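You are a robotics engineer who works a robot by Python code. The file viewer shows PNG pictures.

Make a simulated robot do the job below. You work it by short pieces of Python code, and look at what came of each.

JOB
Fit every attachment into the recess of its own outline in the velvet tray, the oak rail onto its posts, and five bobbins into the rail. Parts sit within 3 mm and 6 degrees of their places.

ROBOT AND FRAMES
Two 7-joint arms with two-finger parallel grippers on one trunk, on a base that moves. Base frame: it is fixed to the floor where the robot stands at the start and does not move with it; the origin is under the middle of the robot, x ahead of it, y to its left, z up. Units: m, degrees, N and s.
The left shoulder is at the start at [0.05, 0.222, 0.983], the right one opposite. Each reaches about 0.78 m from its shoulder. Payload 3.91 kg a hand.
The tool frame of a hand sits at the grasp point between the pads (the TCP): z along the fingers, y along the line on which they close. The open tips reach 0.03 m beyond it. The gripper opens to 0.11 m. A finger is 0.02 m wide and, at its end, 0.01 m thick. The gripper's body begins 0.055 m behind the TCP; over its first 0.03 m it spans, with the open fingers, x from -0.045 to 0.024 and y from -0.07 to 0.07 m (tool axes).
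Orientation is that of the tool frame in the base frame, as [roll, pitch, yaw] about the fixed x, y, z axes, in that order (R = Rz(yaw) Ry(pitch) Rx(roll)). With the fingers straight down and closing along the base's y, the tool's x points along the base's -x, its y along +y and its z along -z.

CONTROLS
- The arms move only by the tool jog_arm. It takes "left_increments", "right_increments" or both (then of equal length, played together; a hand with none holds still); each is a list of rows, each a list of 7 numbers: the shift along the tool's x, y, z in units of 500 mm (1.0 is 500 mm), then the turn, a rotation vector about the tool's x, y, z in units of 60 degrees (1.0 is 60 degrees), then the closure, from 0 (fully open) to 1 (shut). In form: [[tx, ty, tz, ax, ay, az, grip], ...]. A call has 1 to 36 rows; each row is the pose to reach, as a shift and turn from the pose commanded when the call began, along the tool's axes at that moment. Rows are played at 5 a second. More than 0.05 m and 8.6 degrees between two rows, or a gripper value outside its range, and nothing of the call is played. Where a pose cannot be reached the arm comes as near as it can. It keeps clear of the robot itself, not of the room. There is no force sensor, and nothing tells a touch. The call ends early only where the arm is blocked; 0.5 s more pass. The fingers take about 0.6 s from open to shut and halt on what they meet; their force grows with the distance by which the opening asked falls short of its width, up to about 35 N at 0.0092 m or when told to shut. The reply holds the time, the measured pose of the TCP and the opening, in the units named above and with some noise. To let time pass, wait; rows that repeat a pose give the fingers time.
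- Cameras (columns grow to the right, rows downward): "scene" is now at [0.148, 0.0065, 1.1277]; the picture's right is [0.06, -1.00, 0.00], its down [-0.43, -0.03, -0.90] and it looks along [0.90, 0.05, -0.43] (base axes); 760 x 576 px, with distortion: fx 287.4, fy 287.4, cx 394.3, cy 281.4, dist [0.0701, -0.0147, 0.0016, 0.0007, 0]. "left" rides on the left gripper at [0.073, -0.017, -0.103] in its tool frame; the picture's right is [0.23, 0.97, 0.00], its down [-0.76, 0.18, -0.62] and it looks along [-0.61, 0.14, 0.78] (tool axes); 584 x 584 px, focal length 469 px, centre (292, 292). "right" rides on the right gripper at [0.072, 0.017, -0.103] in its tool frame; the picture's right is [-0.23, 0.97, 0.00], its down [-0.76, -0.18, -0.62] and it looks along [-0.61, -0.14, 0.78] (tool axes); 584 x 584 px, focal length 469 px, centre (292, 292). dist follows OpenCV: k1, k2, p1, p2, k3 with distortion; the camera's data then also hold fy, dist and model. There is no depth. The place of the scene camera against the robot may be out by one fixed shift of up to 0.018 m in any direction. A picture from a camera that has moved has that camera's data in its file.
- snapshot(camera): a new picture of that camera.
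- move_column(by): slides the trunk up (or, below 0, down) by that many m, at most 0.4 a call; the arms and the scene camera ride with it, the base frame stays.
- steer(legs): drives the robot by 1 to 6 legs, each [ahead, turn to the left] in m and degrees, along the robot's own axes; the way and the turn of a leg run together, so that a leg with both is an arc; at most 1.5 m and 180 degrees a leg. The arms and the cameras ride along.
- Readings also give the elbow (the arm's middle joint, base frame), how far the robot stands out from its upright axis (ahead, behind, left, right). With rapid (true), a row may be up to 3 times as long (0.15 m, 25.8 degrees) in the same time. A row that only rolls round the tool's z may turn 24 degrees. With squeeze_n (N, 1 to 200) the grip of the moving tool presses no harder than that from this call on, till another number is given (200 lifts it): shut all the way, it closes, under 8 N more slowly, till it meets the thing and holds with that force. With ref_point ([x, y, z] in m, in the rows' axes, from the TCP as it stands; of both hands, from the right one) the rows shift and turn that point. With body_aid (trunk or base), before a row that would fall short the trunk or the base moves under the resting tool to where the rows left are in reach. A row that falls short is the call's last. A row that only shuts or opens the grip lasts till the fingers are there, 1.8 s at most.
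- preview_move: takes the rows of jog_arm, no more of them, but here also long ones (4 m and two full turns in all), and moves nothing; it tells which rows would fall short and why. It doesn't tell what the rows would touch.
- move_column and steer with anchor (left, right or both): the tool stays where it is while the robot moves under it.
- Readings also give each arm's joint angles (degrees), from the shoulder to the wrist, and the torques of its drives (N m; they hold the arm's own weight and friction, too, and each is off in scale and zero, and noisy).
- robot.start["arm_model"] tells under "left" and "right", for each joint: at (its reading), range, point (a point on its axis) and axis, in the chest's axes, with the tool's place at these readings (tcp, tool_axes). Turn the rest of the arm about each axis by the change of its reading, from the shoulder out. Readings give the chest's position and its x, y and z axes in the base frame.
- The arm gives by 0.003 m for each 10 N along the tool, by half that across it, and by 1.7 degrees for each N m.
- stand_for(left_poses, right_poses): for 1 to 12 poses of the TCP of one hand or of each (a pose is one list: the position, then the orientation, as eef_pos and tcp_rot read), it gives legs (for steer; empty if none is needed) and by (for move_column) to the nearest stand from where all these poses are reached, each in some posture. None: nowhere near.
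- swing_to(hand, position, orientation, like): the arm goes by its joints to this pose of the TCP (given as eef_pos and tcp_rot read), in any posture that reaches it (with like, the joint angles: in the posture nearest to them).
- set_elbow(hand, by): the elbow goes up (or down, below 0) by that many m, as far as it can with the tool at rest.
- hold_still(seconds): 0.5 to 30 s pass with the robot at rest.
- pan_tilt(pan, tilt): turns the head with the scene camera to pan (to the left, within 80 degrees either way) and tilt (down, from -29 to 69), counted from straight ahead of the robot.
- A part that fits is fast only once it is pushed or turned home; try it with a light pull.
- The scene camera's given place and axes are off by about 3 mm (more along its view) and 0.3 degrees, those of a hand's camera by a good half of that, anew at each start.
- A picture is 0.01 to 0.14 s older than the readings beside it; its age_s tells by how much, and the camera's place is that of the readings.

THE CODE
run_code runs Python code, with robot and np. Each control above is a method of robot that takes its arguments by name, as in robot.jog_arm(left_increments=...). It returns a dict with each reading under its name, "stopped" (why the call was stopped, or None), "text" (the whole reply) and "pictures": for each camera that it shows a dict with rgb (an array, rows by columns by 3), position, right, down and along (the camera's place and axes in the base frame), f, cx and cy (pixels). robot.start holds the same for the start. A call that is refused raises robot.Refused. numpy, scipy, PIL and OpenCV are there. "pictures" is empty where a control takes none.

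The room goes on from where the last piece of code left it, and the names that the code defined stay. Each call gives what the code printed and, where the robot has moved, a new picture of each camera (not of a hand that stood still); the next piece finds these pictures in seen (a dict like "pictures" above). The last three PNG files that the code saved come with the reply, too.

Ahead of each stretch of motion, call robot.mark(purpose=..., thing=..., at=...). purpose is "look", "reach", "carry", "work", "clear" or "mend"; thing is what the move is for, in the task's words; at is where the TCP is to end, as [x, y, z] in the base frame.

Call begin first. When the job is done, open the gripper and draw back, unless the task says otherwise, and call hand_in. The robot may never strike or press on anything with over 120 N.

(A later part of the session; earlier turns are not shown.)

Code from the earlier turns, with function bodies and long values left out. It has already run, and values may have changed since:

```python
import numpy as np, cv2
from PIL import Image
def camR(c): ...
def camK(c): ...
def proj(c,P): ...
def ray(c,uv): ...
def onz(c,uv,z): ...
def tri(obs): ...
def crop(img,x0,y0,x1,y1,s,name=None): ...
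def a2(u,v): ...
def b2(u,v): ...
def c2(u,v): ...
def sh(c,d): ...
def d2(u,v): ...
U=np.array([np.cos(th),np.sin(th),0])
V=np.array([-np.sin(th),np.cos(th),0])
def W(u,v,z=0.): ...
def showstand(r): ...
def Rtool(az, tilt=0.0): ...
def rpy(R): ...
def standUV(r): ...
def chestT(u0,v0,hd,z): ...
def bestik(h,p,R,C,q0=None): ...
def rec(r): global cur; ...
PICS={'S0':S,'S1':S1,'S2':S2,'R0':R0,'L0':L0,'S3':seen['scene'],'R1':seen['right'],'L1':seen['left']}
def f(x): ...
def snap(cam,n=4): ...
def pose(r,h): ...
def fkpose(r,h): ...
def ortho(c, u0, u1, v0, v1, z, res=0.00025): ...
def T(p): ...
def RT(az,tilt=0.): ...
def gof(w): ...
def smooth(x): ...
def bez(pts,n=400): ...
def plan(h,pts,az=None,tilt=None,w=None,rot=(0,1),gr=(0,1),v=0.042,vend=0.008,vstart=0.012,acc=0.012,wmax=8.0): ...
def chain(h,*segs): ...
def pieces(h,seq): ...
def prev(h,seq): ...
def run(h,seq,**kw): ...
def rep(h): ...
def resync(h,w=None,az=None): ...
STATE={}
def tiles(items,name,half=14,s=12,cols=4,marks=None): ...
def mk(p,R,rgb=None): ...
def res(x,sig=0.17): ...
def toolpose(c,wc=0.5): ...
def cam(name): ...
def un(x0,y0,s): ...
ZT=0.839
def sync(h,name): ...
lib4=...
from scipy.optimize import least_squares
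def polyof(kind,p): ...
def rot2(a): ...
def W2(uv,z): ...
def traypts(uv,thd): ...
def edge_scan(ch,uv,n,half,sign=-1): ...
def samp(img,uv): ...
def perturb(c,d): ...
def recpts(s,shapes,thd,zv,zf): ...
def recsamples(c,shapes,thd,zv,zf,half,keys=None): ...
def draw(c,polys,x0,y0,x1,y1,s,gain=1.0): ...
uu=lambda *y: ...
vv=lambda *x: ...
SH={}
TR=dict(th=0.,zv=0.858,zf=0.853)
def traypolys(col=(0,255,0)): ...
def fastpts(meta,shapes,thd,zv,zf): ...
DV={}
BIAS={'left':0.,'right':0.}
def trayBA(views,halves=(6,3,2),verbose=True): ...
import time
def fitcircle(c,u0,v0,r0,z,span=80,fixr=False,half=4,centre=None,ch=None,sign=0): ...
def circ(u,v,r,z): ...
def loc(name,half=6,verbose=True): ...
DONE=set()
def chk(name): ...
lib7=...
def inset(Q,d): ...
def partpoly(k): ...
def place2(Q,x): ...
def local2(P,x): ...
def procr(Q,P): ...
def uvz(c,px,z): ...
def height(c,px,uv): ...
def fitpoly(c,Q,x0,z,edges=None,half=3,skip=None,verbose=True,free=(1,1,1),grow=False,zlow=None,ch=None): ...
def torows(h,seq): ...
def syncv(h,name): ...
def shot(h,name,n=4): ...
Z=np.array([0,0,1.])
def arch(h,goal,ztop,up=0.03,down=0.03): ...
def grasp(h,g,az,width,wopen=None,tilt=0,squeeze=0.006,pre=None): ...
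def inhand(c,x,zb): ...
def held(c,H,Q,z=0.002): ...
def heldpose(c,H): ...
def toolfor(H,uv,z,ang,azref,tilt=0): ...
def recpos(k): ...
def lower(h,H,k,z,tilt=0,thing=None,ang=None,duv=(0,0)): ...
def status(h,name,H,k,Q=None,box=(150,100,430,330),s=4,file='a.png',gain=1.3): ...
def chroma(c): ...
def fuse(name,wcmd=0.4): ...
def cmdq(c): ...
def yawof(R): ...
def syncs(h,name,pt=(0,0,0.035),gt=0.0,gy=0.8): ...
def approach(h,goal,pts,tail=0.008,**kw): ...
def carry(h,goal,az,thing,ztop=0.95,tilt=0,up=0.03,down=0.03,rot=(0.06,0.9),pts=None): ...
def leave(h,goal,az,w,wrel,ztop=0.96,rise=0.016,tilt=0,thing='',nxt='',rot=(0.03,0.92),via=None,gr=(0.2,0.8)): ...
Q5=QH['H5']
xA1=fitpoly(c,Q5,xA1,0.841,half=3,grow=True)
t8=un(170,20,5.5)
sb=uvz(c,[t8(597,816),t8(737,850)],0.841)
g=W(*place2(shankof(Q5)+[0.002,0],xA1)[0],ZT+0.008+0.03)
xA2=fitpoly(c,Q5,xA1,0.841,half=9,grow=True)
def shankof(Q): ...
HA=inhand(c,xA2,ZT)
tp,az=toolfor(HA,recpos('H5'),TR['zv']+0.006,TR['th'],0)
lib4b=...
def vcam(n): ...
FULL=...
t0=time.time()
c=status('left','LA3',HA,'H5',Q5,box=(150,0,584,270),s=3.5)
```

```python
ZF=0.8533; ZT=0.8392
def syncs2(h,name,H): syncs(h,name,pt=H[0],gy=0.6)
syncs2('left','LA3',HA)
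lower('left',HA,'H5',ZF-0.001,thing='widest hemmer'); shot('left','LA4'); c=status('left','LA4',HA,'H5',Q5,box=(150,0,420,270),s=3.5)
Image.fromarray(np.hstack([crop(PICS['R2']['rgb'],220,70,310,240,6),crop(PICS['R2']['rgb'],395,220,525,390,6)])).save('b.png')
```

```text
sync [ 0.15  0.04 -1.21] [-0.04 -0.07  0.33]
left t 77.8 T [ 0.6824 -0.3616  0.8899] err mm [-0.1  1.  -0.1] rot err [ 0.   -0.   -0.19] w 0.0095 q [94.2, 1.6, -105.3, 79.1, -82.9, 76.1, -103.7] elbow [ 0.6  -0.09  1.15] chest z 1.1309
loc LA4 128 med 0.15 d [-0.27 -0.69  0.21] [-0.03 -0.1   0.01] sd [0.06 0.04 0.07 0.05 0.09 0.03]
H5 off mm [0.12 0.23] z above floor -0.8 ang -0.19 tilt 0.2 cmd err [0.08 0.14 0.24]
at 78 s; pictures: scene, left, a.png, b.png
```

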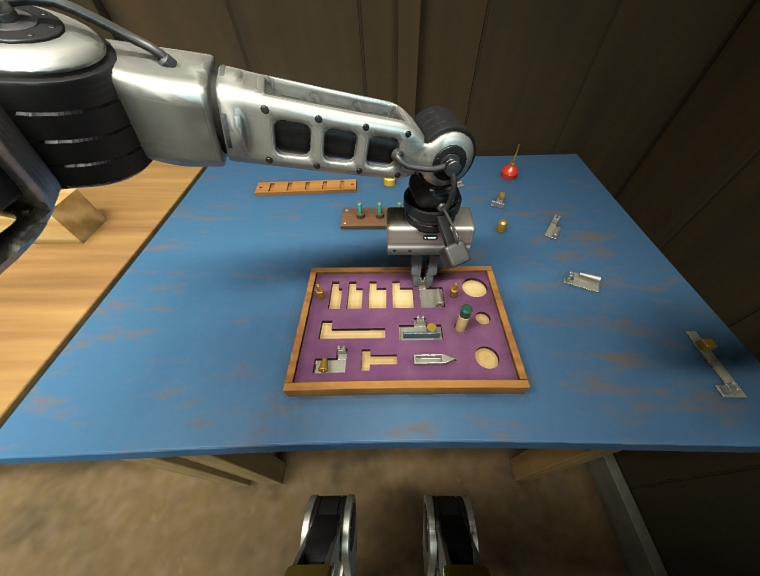

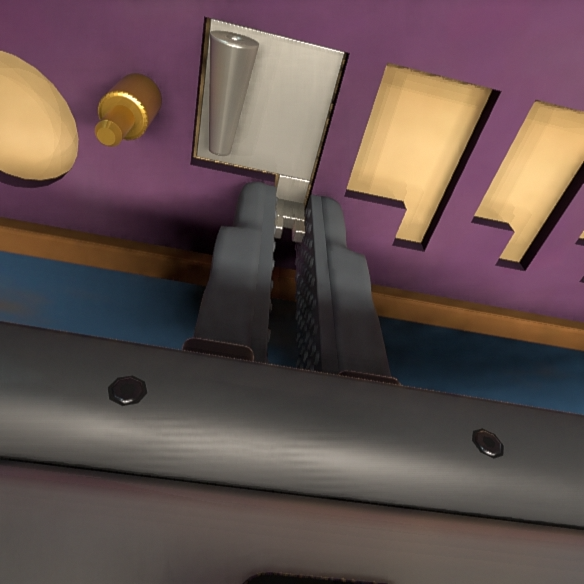

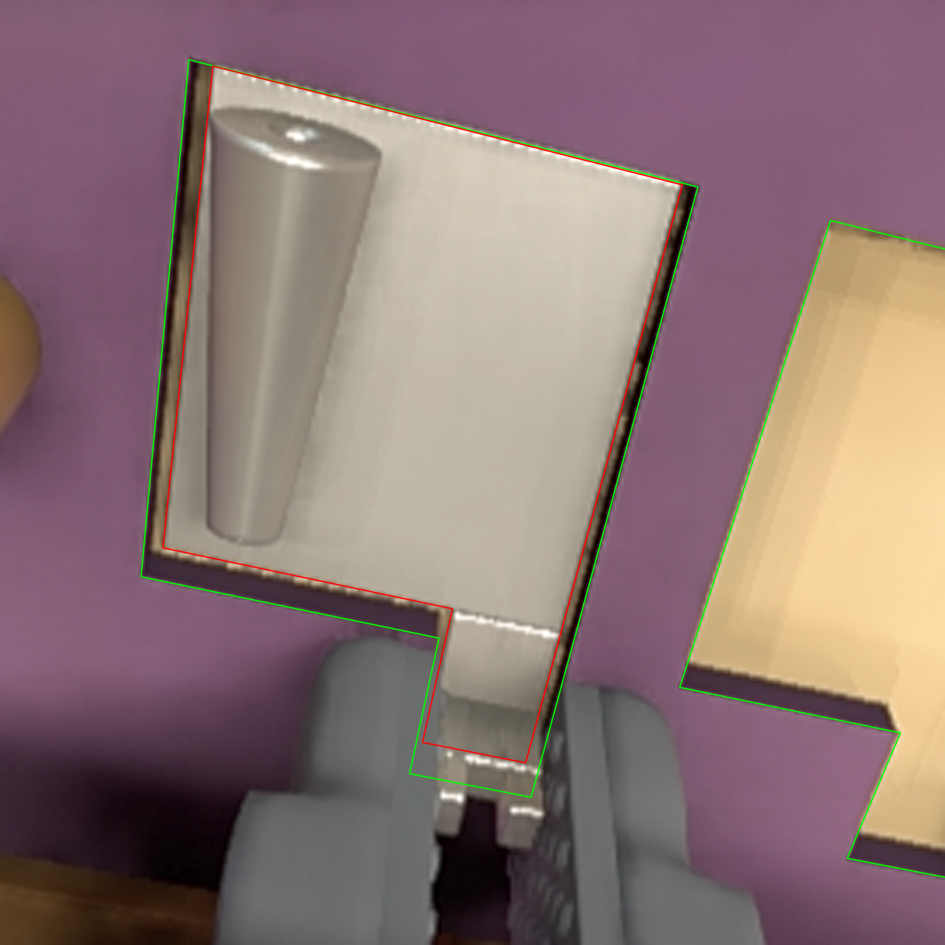

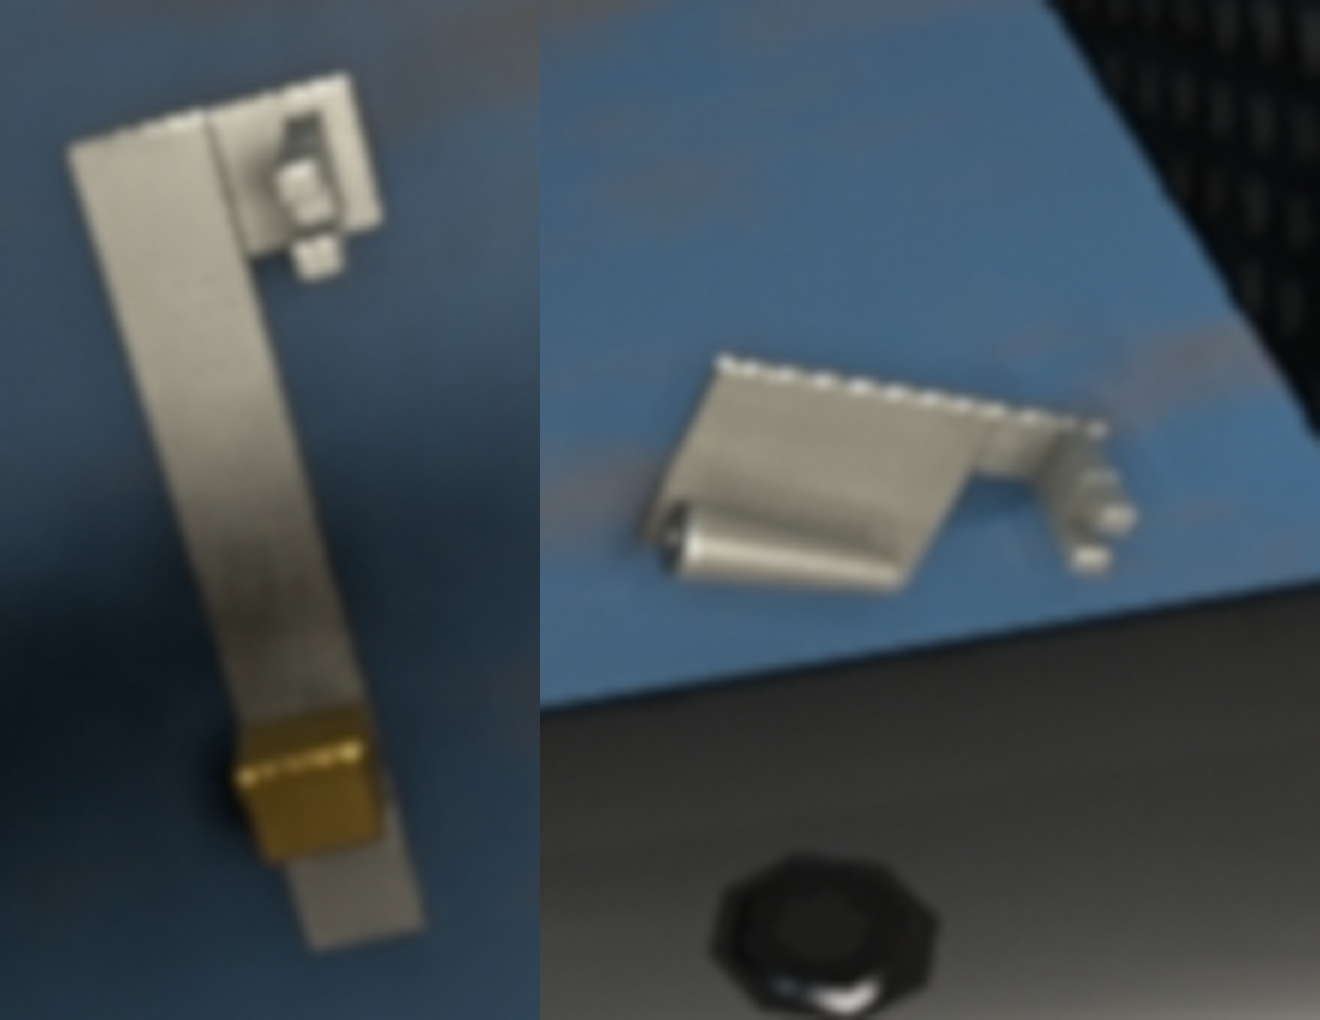

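```python
QH={k:partpoly(k)[0] for k in ('H1','H2','H3','H4','H5')}; Qt,_=partpoly('tuck'); print(Qt*1000)
PL=ZT+0.002
c=cam('R2'); t9=un(220,70,6); t10=un(395,220,6)
xt,e=procr(Qt[[0,1,3,4,5]],uvz(c,[t9(346,70),t9(386,222),t9(427,930),t9(312,953),t9(67,148)],PL)); print(xt,e)
xt=fitpoly(c,Qt,xt,PL,grow=True)
bb=uvz(c,[t9(243,722),t9(360,705)],PL); print(local2(bb,xt)*1000,height(c,t9(235,775),bb[0]),height(c,t9(364,745),bb[1]))
print(local2(uvz(c,[t9(235,775),t9(364,745),t9(385,838),t9(268,865)],0.851),xt)*1000)
print(local2(uvz(c,[t9(275,165),t9(318,155),t9(343,270),t9(303,282)],0.8585),xt)*1000)
Ph=uvz(c,[t10(1108-540,425),t10(903-540,590),t10(720-540,355)],PL)
for k in QH: print(k,procr(QH[k][[0,3,5]],Ph))
Image.fromarray(draw(c,[(W2(place2(Qt,xt),PL),(255,0,0))],220,70,310,240,6)).save('a.png')
```

```text
[[ 13.73892019  35.7595387 ]
 [ 13.73892019  21.47507804]
 [ -0.17947112  21.47507804]
 [ -0.17947112 -56.43461674]
 [-14.35944906 -56.43461674]
 [-14.35944906  35.7595387 ]]
[ 0.54550085 -0.73630842 89.36351403] [0.53075123 0.39952605 0.48440529 0.30807318 0.17705459]
fit [ 5.4530e+02 -7.3645e+02  8.9350e+01 -4.0000e-02] {0: (12, -0.16), 1: (6, 0.08), 2: (73, 0.06), 3: (12, -0.39), 4: (90, 0.02), 5: (26, -0.07)}
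[[-14.00332871 -26.80577378]
 [ -0.9710409  -27.77297629]] (np.float64(0.8536749905483534), np.float64(0.1564034871333076)) (np.float64(0.8506308954438005), np.float64(0.648600267708748))
[[-14.67710325 -28.04732138]
 [ -0.29607552 -27.77986194]
 [ -0.78601656 -39.11331677]
 [-14.12004553 -39.41539762]]
[[ 7.05917894 33.87940949]
 [11.09256603 33.82828367]
 [10.74647151 23.35743635]
 [ 6.83626464 23.14447704]]
H1 (array([ 0.69847506, -0.62911079, 59.9963011 ]), array([ 6.91812632, 10.33263631,  3.55167263]))
H2 (array([ 0.69849884, -0.62901336, 61.55734118]), array([4.66309617, 7.23946506, 2.68754717]))
H3 (array([ 0.69854745, -0.62894351, 62.92189563]), array([2.43978295, 4.03683496, 1.77225442]))
H4 (array([ 0.69861316, -0.6288908 , 64.14765671]), array([0.38962764, 0.84865174, 0.86066872]))
H5 (array([ 0.69865567, -0.62883577, 65.2271024 ]), array([1.91237413, 2.51837104, 0.82083061]))
at 78 s; pictures: a.png
```

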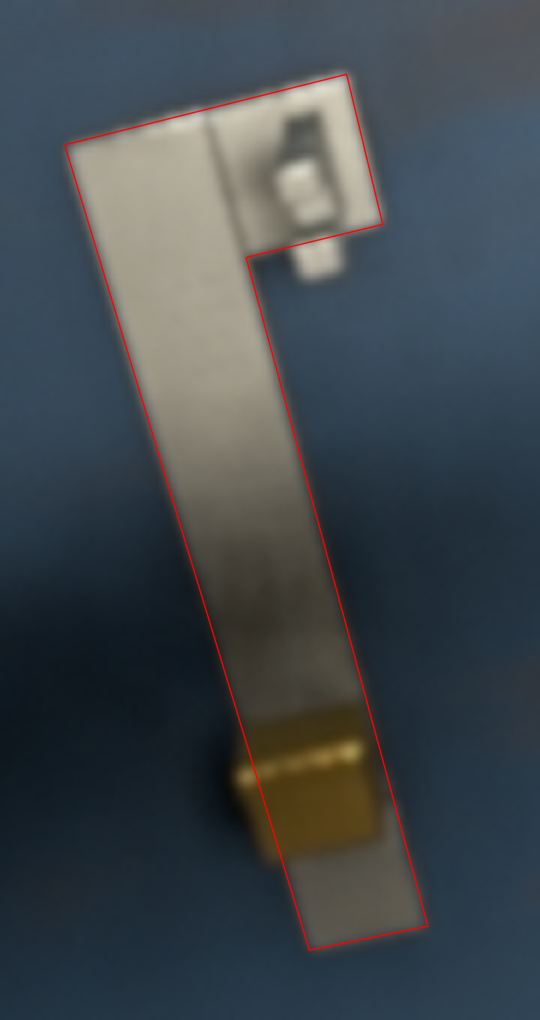

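```python
def run2(seqs):
    n=max(len(s) for s in seqs.values()); assert n<=36
    seqs={h:s+[s[-1]]*(n-len(s)) for h,s in seqs.items()}
    r=rec(robot.jog_arm(**{h+'_increments':torows(h,s) for h,s in seqs.items()}))
    for h,s in seqs.items(): STATE[h].update(s[-1]); STATE[h]['R']=RT(s[-1]['az'],s[-1]['tilt']); rep(h)
    if r['stopped']: print('STOPPED',r['stopped'])
grip_t=np.array([-0.0073,-0.033])
gt_=W(*place2(grip_t,xt)[0],0.900)
p=STATE['left']['p'].copy(); park=W(0.49,0.0,1.0)
sl=chain('left',[dict(p=p+Z*0.006,w=0.018),dict(p=p+Z*0.016,w=0.018)],dict(pts=[p+Z*0.05,W(0.66,-0.32,0.98),W(0.53,-0.05,1.0),park],az=-10,w=0.04))
sr=chain('right',*approach('right',gt_,[W(0.53,-0.715,0.99),gt_+Z*0.04,gt_],az=xt[2]-90,tilt=0,w=0.036,v=0.02))
print(len(sl),len(sr),prev('left',sl),prev('right',sr))
robot.mark(purpose="clear",thing="widest hemmer",at=park.tolist())
run('left',chain('left',[dict(w=0.018)])); DONE.add('H5')
robot.mark(purpose="reach",thing="tuck marker",at=gt_.tolist())
run2({'left':sl,'right':sr})
shot('right','Rt1'); c=fuse('Rt1',0.2); xt1=fitpoly(c,Qt,xt,PL,half=8,grow=True)
Image.fromarray(draw(c,[(W2(place2(Qt,xt1),PL),(255,0,0))],180,0,400,290,4,1.3)).save('a.png')
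```

```text
16 11 left hand would fall short: row 15, 16 (row 15: joint 4 at its end (1 is at the shoulder); short by 0.009 m and 0.0 degrees; the last pose is in reach with the trunk moved by -0.05 m; with body_aid the robot looks for a place from which the rows are in reach) every row is in reach
left t 78.4 T [ 0.6824 -0.3615  0.8899] err mm [-0.1  1.1 -0.1] rot err [ 0.   -0.   -0.19] w 0.0183 q [94.2, 1.7, -105.3, 79.1, -82.9, 76.1, -103.7] elbow [ 0.6  -0.09  1.15] chest z 1.1309
left t 81.9 T [ 0.503  -0.0153  1.    ] err mm [ 13.  -15.3   0. ] rot err [-0.14  0.33  0.  ] w 0.0396 q [113.7, 87.5, -97.8, 143.9, -76.3, 98.5, -131.8] elbow [0.34 0.22 1.14] chest z 1.1334
right t 81.9 T [ 0.5768 -0.7445  0.9007] err mm [-1.4 -0.4  0.7] rot err [ 0.1  -0.1  -0.25] w 0.036 q [16.4, 93.7, -27.3, 112.0, -90.9, 78.5, -159.2] elbow [ 0.3  -0.82  1.14] chest z 1.1334
fit [ 5.4500e+02 -7.3625e+02  8.9360e+01 -1.7000e-01] {1: (1, 2.34), 2: (71, 0.01), 3: (10, -0.01), 4: (68, 0.0)}
at 82 s; pictures: scene, right, left, a.png
```

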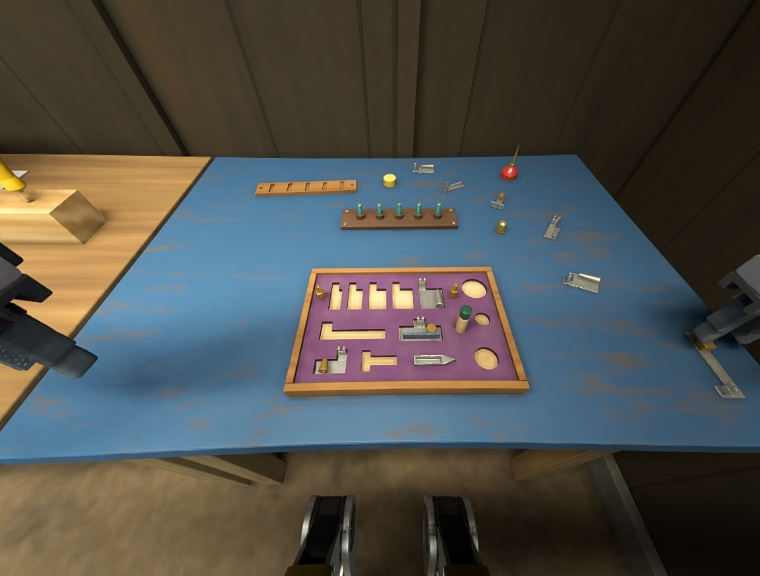

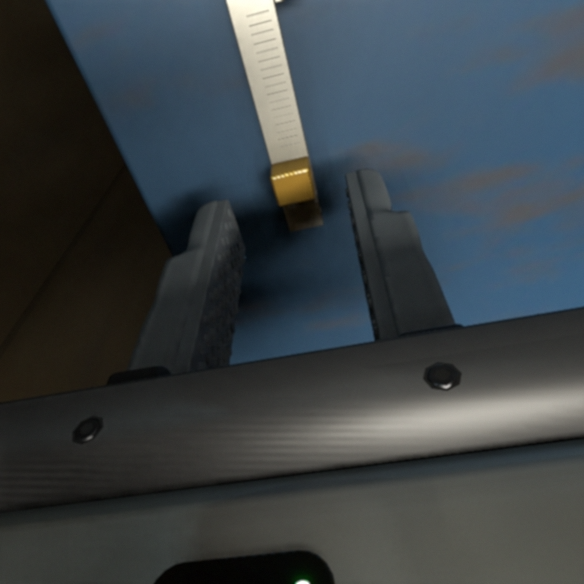

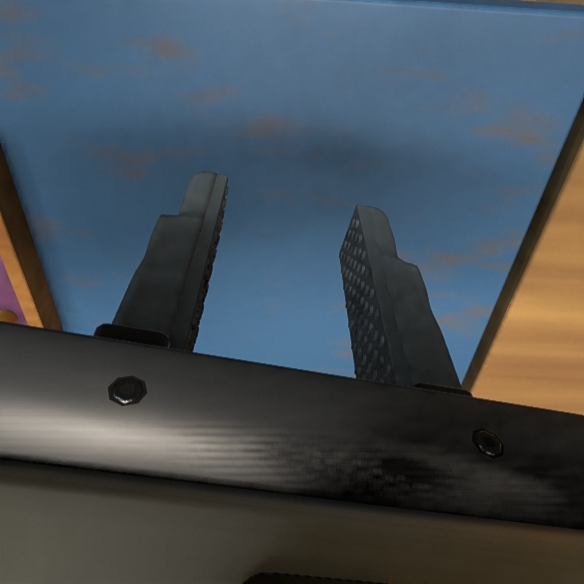

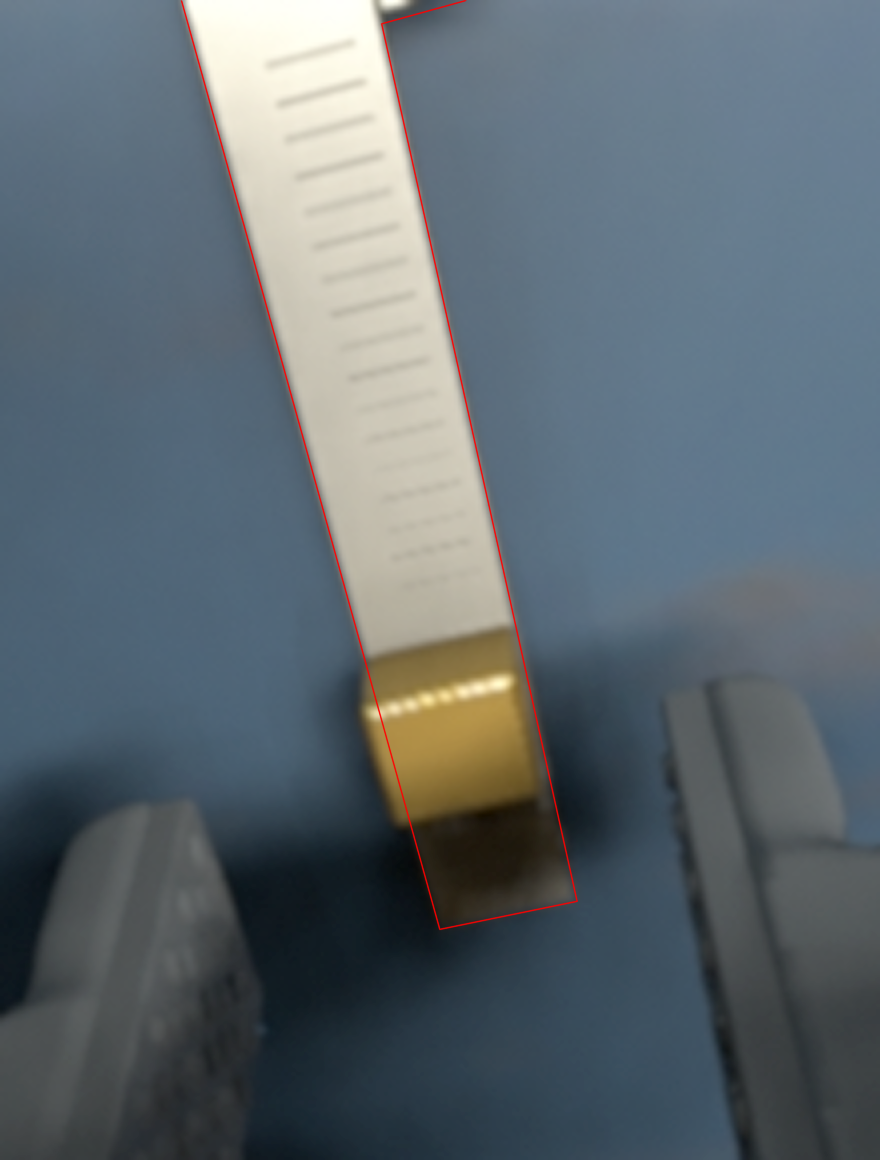

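```python
resync('left',w=0.04)
t11=un(180,0,4)
bb=uvz(c,[t11(366,659),t11(512,626)],PL); print(local2(bb,xt1)*1000,height(c,t11(362,709),bb[0]),height(c,t11(515,677),bb[1]))
print(local2(uvz(c,[t11(362,709),t11(515,677),t11(541,799),t11(396,828)],0.851),xt1)*1000)
```

```text
[[-14.20291266 -26.87173761]
 [ -0.48293372 -26.88316346]] (np.float64(0.8518329820318933), np.float64(0.0057008796408416695)) (np.float64(0.8522565620735058), np.float64(0.0444516456614982))
[[-14.32544226 -27.23929629]
 [ -0.60805548 -27.42989255]
 [ -0.75662728 -39.45294644]
 [-14.30619237 -39.26711719]]
at 82 s; pictures: none, as the robot has not moved
```

```python
syncs('right','Rt1',gt=0.6)
g=W(*place2(grip_t,xt1)[0],ZT+0.0068+0.03)
robot.mark(purpose="reach",thing="tuck marker",at=g.tolist())
grasp('right',g,xt1[2]-90,0.0136,squeeze=0.008); shot('right','Rt2'); c=fuse('Rt2')
xt2=fitpoly(c,Qt,xt1,PL,half=6,grow=True)
Image.fromarray(draw(c,[(W2(place2(Qt,xt2),PL),(255,0,0))],180,0,400,290,4,1.5)).save('a.png')
```

```text
sync [-0.68 -0.12  0.42] [ 0.01 -0.06 -0.19]
right t 83.8 T [ 0.5783 -0.7452  0.8743] err mm [ 0.4 -1.3 -1.7] rot err [-0.   -0.1   0.34] w 0.013 q [14.7, 91.3, -28.9, 111.0, -94.0, 76.4, -159.4] elbow [ 0.31 -0.82  1.13] chest z 1.1334
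fit [ 5.4455e+02 -7.3666e+02  8.9160e+01 -2.2000e-01] {1: (10, 0.03), 2: (45, 0.0), 3: (6, -1.57), 4: (56, 0.01)}
at 84 s; pictures: scene, right, a.png
```

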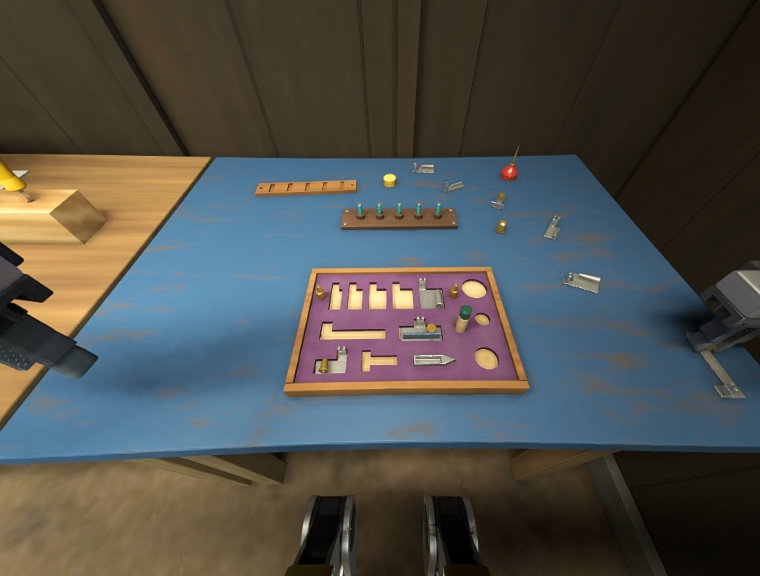

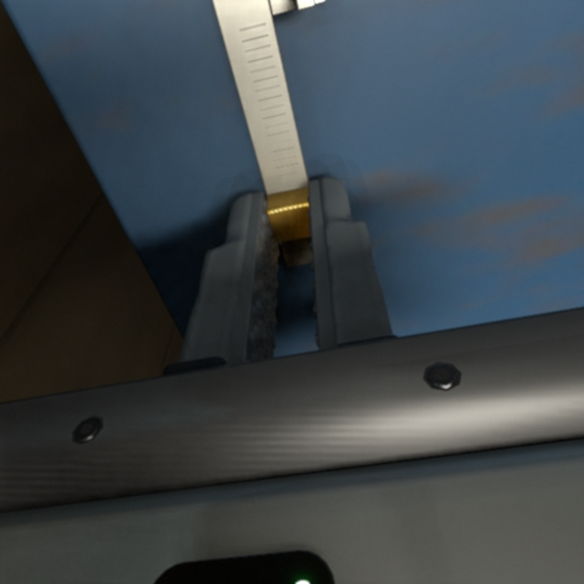

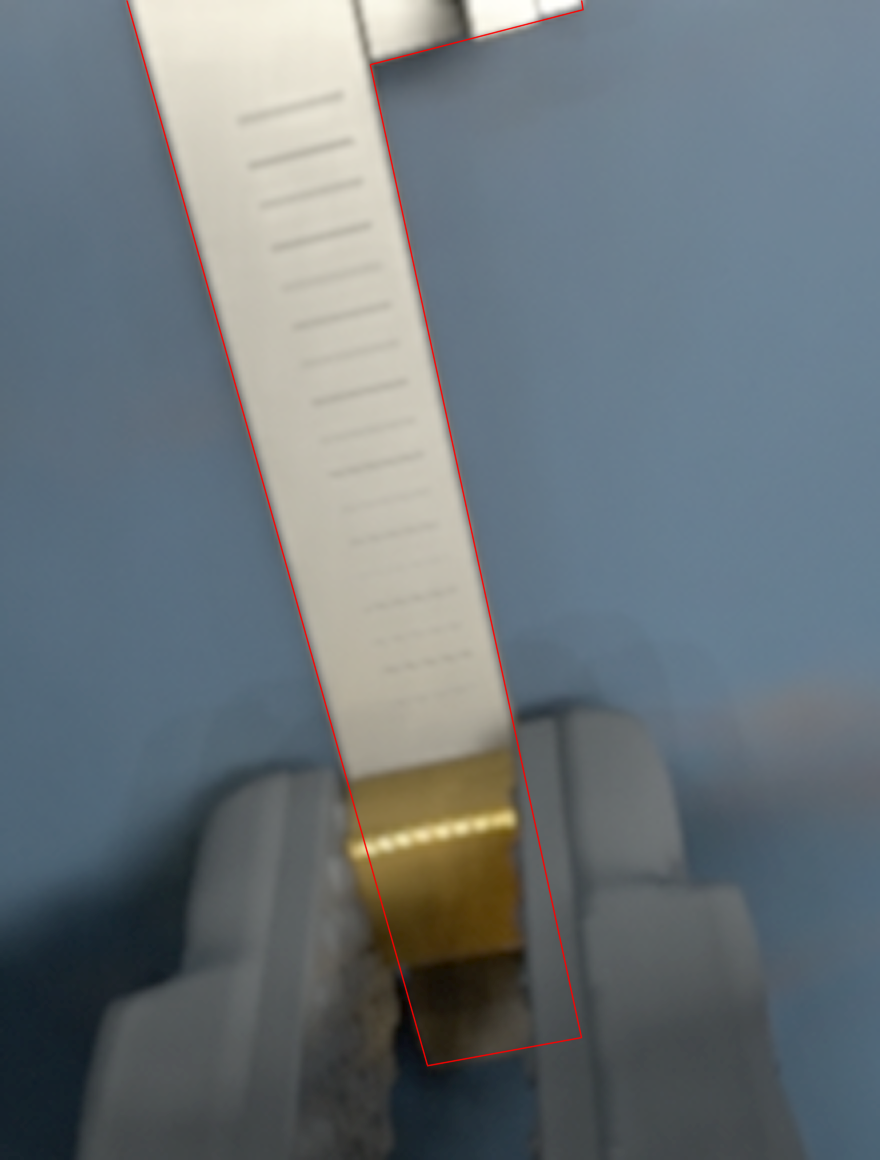

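```python
OBS={'needle':(0.5968,-0.4117,0.008,0.911),'postL':(0.657,-0.2,0.006,0.889),'postR':(0.657,-0.4117,0.006,0.889),'oil0':(1.04,-0.606,0.02,0.915),'thimble0':(0.839,-0.54,0.011,0.863)}
for i in range(5): OBS['bob%d'%i]=(0.897,-0.256-0.042*i,0.006,0.885)
def clearance(seq,H=None,Q=None,margin=0.012):
    out={}
    fine=[]
    for a,b in zip(seq[:-1],seq[1:]):
        for f in (0,.33,.66): fine.append({k:a[k]+f*(b[k]-a[k]) for k in('p','az','tilt','w')})
    for s in fine+[seq[-1]]:
        R=RT(s['az'],s['tilt']); hw=s['w']/2
        P=[(x,sy*y,z) for x in(-.01,0,.01) for sy in(-1,1) for y,z in((hw,.03),(hw+.01,.03),(hw+.018,.0),(hw+.022,-.03))]+[(x,y,-.055) for x in(-.045,-.01,.024) for y in np.linspace(-.07,.07,9)]+[(.073,y,-.08) for y in(-.03,0,.03)]
        P=np.array(P)
        if H is not None:
            Qd=np.vstack([Q[:,:2]*(1-f)+np.roll(Q[:,:2],-1,0)*f for f in np.linspace(0,1,8)]); P=np.vstack([P,H[0]+np.c_[Qd,np.zeros(len(Qd))]@H[1].T])
        X=s['p']+P@R.T; X=np.c_[X@U,X@V,X[:,2]]
        for k,(u,v,r_,top) in OBS.items():
            m=np.hypot(X[:,0]-u,X[:,1]-v)<r_+margin
            if m.any(): out[k]=min(out.get(k,9),round(float(X[m,2].min()-top)*1000))
    return out
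def carry(h,goal,az,thing,ztop=0.95,tilt=0,up=0.03,down=0.03,rot=(0.06,0.9),pts=None,H=None,Q=None,minclr=8,margin=0.012,ignore=()):
    seq=chain(h,*approach(h,goal,arch(h,goal,ztop,up,down) if pts is None else pts,az=az,tilt=tilt,rot=rot,vstart=0.006))
    t=prev(h,seq); cl=clearance(seq,H,Q,margin); print('rows',len(seq),'clearance',cl)
    if 'every row' not in t: print('PREVIEW',t); return False
    if any(v<minclr for k,v in cl.items() if k not in ignore): return False
    robot.mark(purpose="carry",thing=thing,at=goal.tolist()); run(h,seq); return True
print(local2(uvz(c,[t11(350,781),t11(513,748)],PL),xt2)*1000)
Ht=inhand(c,xt2,ZT); print(Ht[0]*1000)
tp,az=toolfor(Ht,recpos('tuck'),TR['zv']+0.007,TR['th'],-90); print(T(tp),az)
if carry('right',tp,az,'tuck marker',ztop=0.985,up=0.05,down=0.05,rot=(0.05,0.8),H=Ht,Q=Qt):
    shot('right','Rt3'); c=status('right','Rt3',Ht,'tuck',Qt,box=(150,0,420,290),s=4)
```

```text
[[-14.10916323 -27.44084913]
 [ -0.59262288 -27.47947934]]
[33.50693901  7.40132503 36.17163975]
[ 0.58889557 -0.2786469   0.90267533] -89.4696741993418
rows 22 clearance {'needle': 9, 'postR': 9}
right t 88.6 T [ 0.5895 -0.2777  0.9019] err mm [ 0.6  0.9 -0.8] rot err [ 0.   -0.1   0.17] w 0.013 q [80.7, 11.3, -88.9, 105.8, -98.9, 91.9, 2.8] elbow [ 0.59 -0.57  1.09] chest z 1.1338
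loc Rt3 171 med 0.22 d [ 0.21 -0.88 -0.02] [-0.16 -0.2  -0.01] sd [0.06 0.06 0.09 0.07 0.05 0.03]
tuck off mm [ 0.61 -0.03] z above floor 12.42 ang 0.12 tilt 0.28 cmd err [ 0.51  0.08 -0.7 ]
at 89 s; pictures: scene, right, a.png
```

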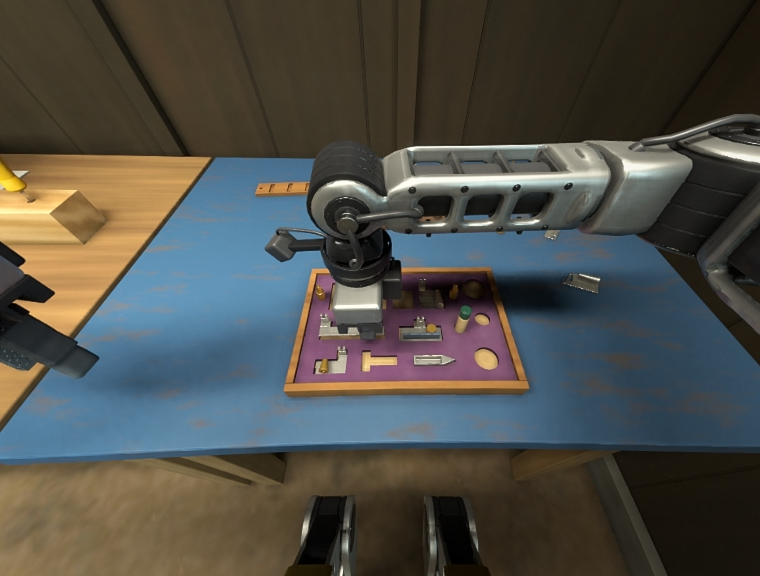

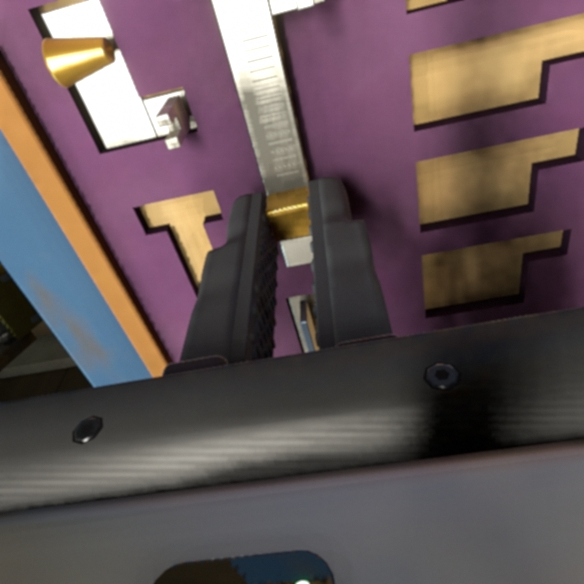

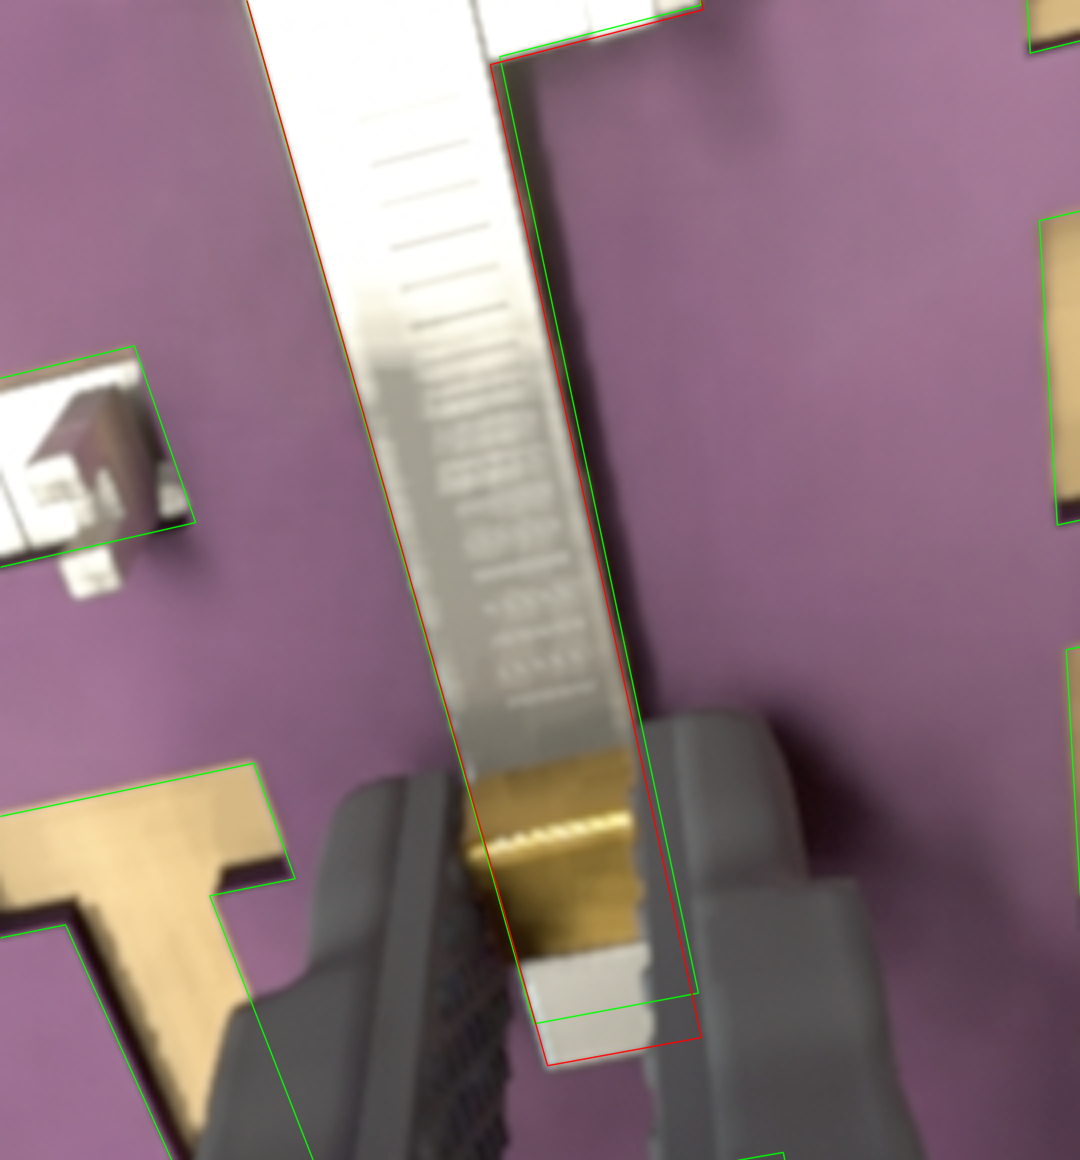

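```python
def loc(name,half=6,verbose=True):
    c0=cam(name); d=np.r_[DV.get(name,np.zeros(6)),0.]; b=BIAS[PICS[name]['hand']]; FULL.setdefault(name,set(DONE))
    for hf in (half,half,3,2):
        s_,X,N=recsamples(perturb(c0,d),SH,TR['th'],TR['zv'],TR['zf'],hf,keys=[k for k in SH if k not in FULL[name]]); m=dict(s=s_)
        if len(s_)<8: print('too few edges',len(s_)); return vcam(name)
        P=fastpts(m,SH,TR['th'],TR['zv'],TR['zf'])
        e=lambda d:((proj(perturb(c0,d),P)-X)*N).sum(1)+b+d[6]
        sc=0.4 if hf<=3 else 1.5
        s=least_squares(lambda d:np.r_[0.6*np.sign(e(d))*np.sqrt(np.log1p((e(d)/sc)**2)),d/np.array([.8,.8,.7,.15,.15,.12,.3])],d); d=s.x
    DV[name]=d[:6]
    if verbose: print('loc',name,len(s_),'med',np.median(np.abs(e(d))).round(2),'d',T(d[:3]).round(2),T(d[3:6]).round(2),'bias',d[6].round(2),'sd',np.sqrt(np.diag(np.linalg.inv(s.jac.T@s.jac))).round(2))
    return vcam(name)
c=status('right','Rt3',Ht,'tuck',Qt,box=(150,0,420,290),s=4)
syncs('right','Rt3',pt=Ht[0],gy=0.6)
lower('right',Ht,'tuck',ZF-0.001,thing='tuck marker'); shot('right','Rt4'); c=status('right','Rt4',Ht,'tuck',Qt,box=(150,0,420,290),s=4)
```

```text
loc Rt3 172 med 0.22 d [ 0.25 -0.87  0.08] [-0.12 -0.16 -0.02] bias 0.01 sd [0.09 0.1  0.14 0.1  0.08 0.04 0.07]
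tuck off mm [ 0.62 -0.  ] z above floor 12.54 ang 0.1 tilt 0.22 cmd err [ 0.54  0.08 -0.6 ]
sync [ 0.62 -0.   -0.66] [-0.15 -0.22  0.1 ]
right t 89.8 T [ 0.588  -0.279   0.8897] err mm [-0.9 -0.4  1.2] rot err [ 0.   -0.1   0.17] w 0.013 q [79.6, 11.5, -90.0, 105.7, -100.4, 90.9, 2.7] elbow [ 0.58 -0.57  1.08] chest z 1.1339
loc Rt4 137 med 0.23 d [0.88 0.39 0.47] [-0.09 -0.09 -0.1 ] bias -0.0 sd [0.08 0.09 0.15 0.11 0.09 0.05 0.08]
tuck off mm [-0.26 -0.93] z above floor 0.67 ang 0.08 tilt 0.19 cmd err [-0.32 -0.83  1.76]
at 90 s; pictures: scene, right, a.png
```

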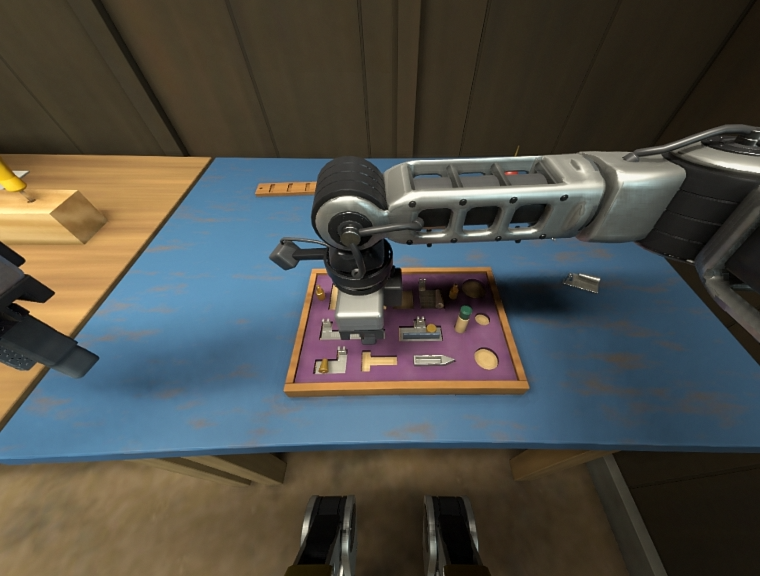

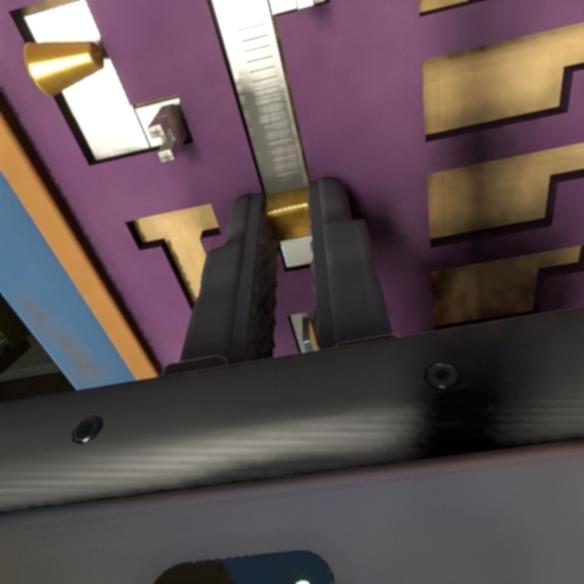

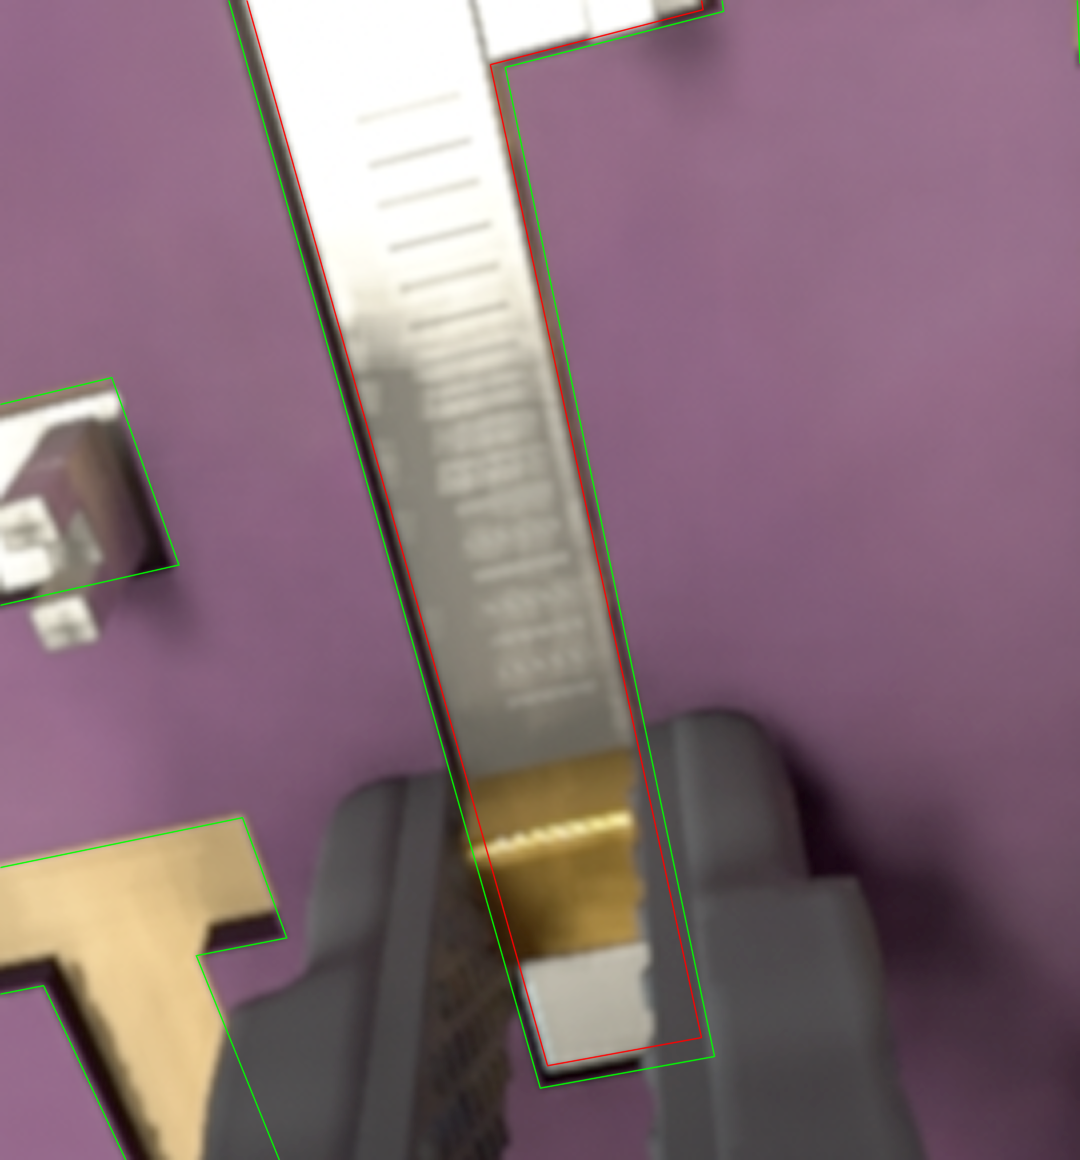

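```python
lib11=r'''
def leave(h,goal,az,w,wrel,ztop=0.96,rise=0.016,tilt=0,thing='',nxt='',rot=(0.03,0.92),via=None,gr=(0.2,0.8),minclr=15,margin=0.012,ignore=()):
    p=STATE[h]['p'].copy()
    n=max(2,int(np.ceil(rise/0.011))); first=[dict(p=p+Z*rise*((i+1)/n)**1.4,w=wrel) for i in range(n)]
    keep=dict(STATE[h]); STATE[h]['p']=p+Z*rise; pts=arch(h,goal,ztop,up=0.02) if via is None else via+[goal+Z*0.03,goal]; STATE[h].update(keep)
    seq=chain(h,first,*approach(h,goal,pts,az=az,tilt=tilt,w=w,rot=rot,gr=gr))
    t=prev(h,seq); cl=clearance(seq[n:],margin=margin); print('rows',len(seq),'clearance',cl)
    if 'every row' not in t: print('PREVIEW',t); return False
    if any(v<minclr for k,v in cl.items() if k not in ignore): return False
    if abs(STATE[h]['w']-wrel)>1e-4:
        robot.mark(purpose="clear",thing=thing,at=(p+Z*rise).tolist())
        run(h,chain(h,[dict(w=wrel)]))
    robot.mark(purpose="reach",thing=nxt,at=goal.tolist())
    run(h,seq); return True
def topsamples(c,half,keys):
    S_=[];N=[]
    for k in keys:
        kind,p=SH[k]; Q=traypts(polyof(kind,p),TR['th']); area=np.sum(Q[:,0]*np.roll(Q[:,1],-1)-Q[:,1]*np.roll(Q[:,0],-1))
        if np.any((W2(Q,TR['zv'])-c['position'])@c['along']<0.03): continue
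        for e in range(len(Q)):
            a=Q[e]; b=Q[(e+1)%len(Q)]; L=np.linalg.norm(b-a); n=np.array([b[1]-a[1],a[0]-b[0]])/L*np.sign(area)
            for f in ([0.] if kind=='O' else np.linspace(0.0015/L,1-0.0015/L,max(2,int(L/0.003)))):
                q=a+f*(b-a)
                if kind=='O': n=q-Q.mean(0); n/=np.linalg.norm(n)
                t=np.array([-n[1],n[0]]); uv=proj(c,W2([q,q+1e-4*t,q+1e-4*n],TR['zv']))
                if not(6<uv[0,0]<577 and 6<uv[0,1]<400): continue
                d=uv[1]-uv[0]; m=np.array([-d[1],d[0]])/np.linalg.norm(d); m*=np.sign(m@(uv[2]-uv[0])); S_.append((k,e,f,0)); N.append(m)
    if not S_: return [],np.zeros((0,2)),np.zeros((0,2))
    N=np.array(N); uv=proj(c,recpts(S_,SH,TR['th'],TR['zv'],TR['zf'])); r=c['rgb'].astype(np.float32); Pp=(r[...,0]+r[...,2])/2-r[...,1]
    o,g=edge_scan(Pp,uv,N,half,1); X=uv+o[:,None]*N; pu=lambda c_:(c_[:,0]+c_[:,2])/2-c_[:,1]
    co=samp(c['rgb'],X+3*N); co2=samp(c['rgb'],X+6*N); ci=samp(c['rgb'],X-2.5*N)
    ok=(pu(co)>14)&(pu(co2)>14)&(co[:,2]>1.15*co[:,1])&(pu(ci)<0.5*pu(co))&(np.abs(o)<half)
    return [x for x,k in zip(S_,ok) if k],X[ok],N[ok]
def loc(name,half=6,verbose=True,top=True):
    c0=cam(name); d=np.r_[DV.get(name,np.zeros(6)),0.,0.]; b=BIAS[PICS[name]['hand']]; FULL.setdefault(name,set(DONE))
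    for hf in (half,half,3,2):
        cc=perturb(c0,d)
        s_,X,N=recsamples(cc,SH,TR['th'],TR['zv'],TR['zf'],hf,keys=[k for k in SH if k not in FULL[name]]); n1=len(s_)
        if top:
            s2,X2,N2=topsamples(cc,hf,list(SH)); s_=s_+s2; X=np.vstack([X,X2]); N=np.vstack([N,N2])
        if len(s_)<8: print('too few edges',len(s_)); return vcam(name)
        P=fastpts(dict(s=s_),SH,TR['th'],TR['zv'],TR['zf']); t=np.arange(len(s_))>=n1
        e=lambda d:((proj(perturb(c0,d),P)-X)*N).sum(1)+np.where(t,d[7],b+d[6])
        sc=0.4 if hf<=3 else 1.5
        s=least_squares(lambda d:np.r_[0.5*np.sign(e(d))*np.sqrt(np.log1p((e(d)/sc)**2)),d/np.array([.8,.8,.7,.15,.15,.12,.3,.4])],d); d=s.x
    DV[name]=d[:6]
    if verbose: print('loc',name,n1,len(s_)-n1,'med',[np.median(np.abs(e(d)[m])).round(2) for m in(~t,t) if m.any()],'d',T(d[:3]).round(2),T(d[3:6]).round(2),'bias',d[6:].round(2),'sd',np.sqrt(np.diag(np.linalg.inv(s.jac.T@s.jac))).round(2)[:6])
    return vcam(name)
'''
open('lib11.py','w').write(lib11); exec(lib11)
for n_,H_,k_ in (('Rt3',Ht,'tuck'),('Rt4',Ht,'tuck'),('LA3',HA,'H5')):
    cc=loc(n_); o,a_,tl=heldpose(cc,H_); print((1000*(o[:2]-recpos(k_))).round(2),round(1000*(o[2]-ZF),2),round(a_,2))
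Q4=QH['H4']; xE=fitpoly(cam('R2'),Q4,np.array([0.69861,-0.62889,64.15]),PL,grow=True)
gE=W(*place2(shankof(Q4),xE)[0],0.902)
if leave('right',gE,az=xE[2]-180,w=0.034,wrel=0.022,ztop=0.975,thing='tuck marker',nxt='second widest hemmer',via=[W(0.589,-0.279,0.95),W(0.61,-0.32,0.98),W(0.69,-0.57,0.98)]):
    DONE.add('tuck'); shot('right','RE1'); c=fuse('RE1',0.3); xE1=fitpoly(c,Q4,xE,PL,half=6,grow=True)
    Image.fromarray(draw(c,[(W2(place2(Q4,xE1),PL),(255,0,0))],220,100,440,320,5,1.3)).save('a.png')
```

```text
loc Rt3 170 199 med [np.float64(0.23), np.float64(0.28)] d [ 0.45 -0.86  0.41] [-0.05  0.05 -0.1 ] bias [-0.06  0.26] sd [0.08 0.08 0.11 0.08 0.08 0.03]
[0.74 0.04] 12.88 0.03
loc Rt4 136 173 med [np.float64(0.24), np.float64(0.37)] d [0.91 0.4  0.82] [ 0.02  0.05 -0.14] bias [-0.11  0.12] sd [0.06 0.07 0.08 0.09 0.07 0.04]
[-0.29 -0.86] 1.07 0.05
loc LA3 129 160 med [np.float64(0.11), np.float64(0.16)] d [ 0.66 -0.53 -0.27] [-0.09 -0.02  0.05] bias [0.08 0.3 ] sd [0.09 0.06 0.09 0.06 0.11 0.03]
[0.12 0.11] 10.8 0.37
fit [ 6.9890e+02 -6.2842e+02  6.4640e+01  5.5000e-01] {0: (3, 0.41), 1: (7, 0.11), 2: (19, 1.0), 3: (29, -0.3), 4: (28, 0.08), 5: (49, -0.06)}
rows 18 clearance {'postR': 9, 'needle': 9}
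at 90 s; pictures: scene
```

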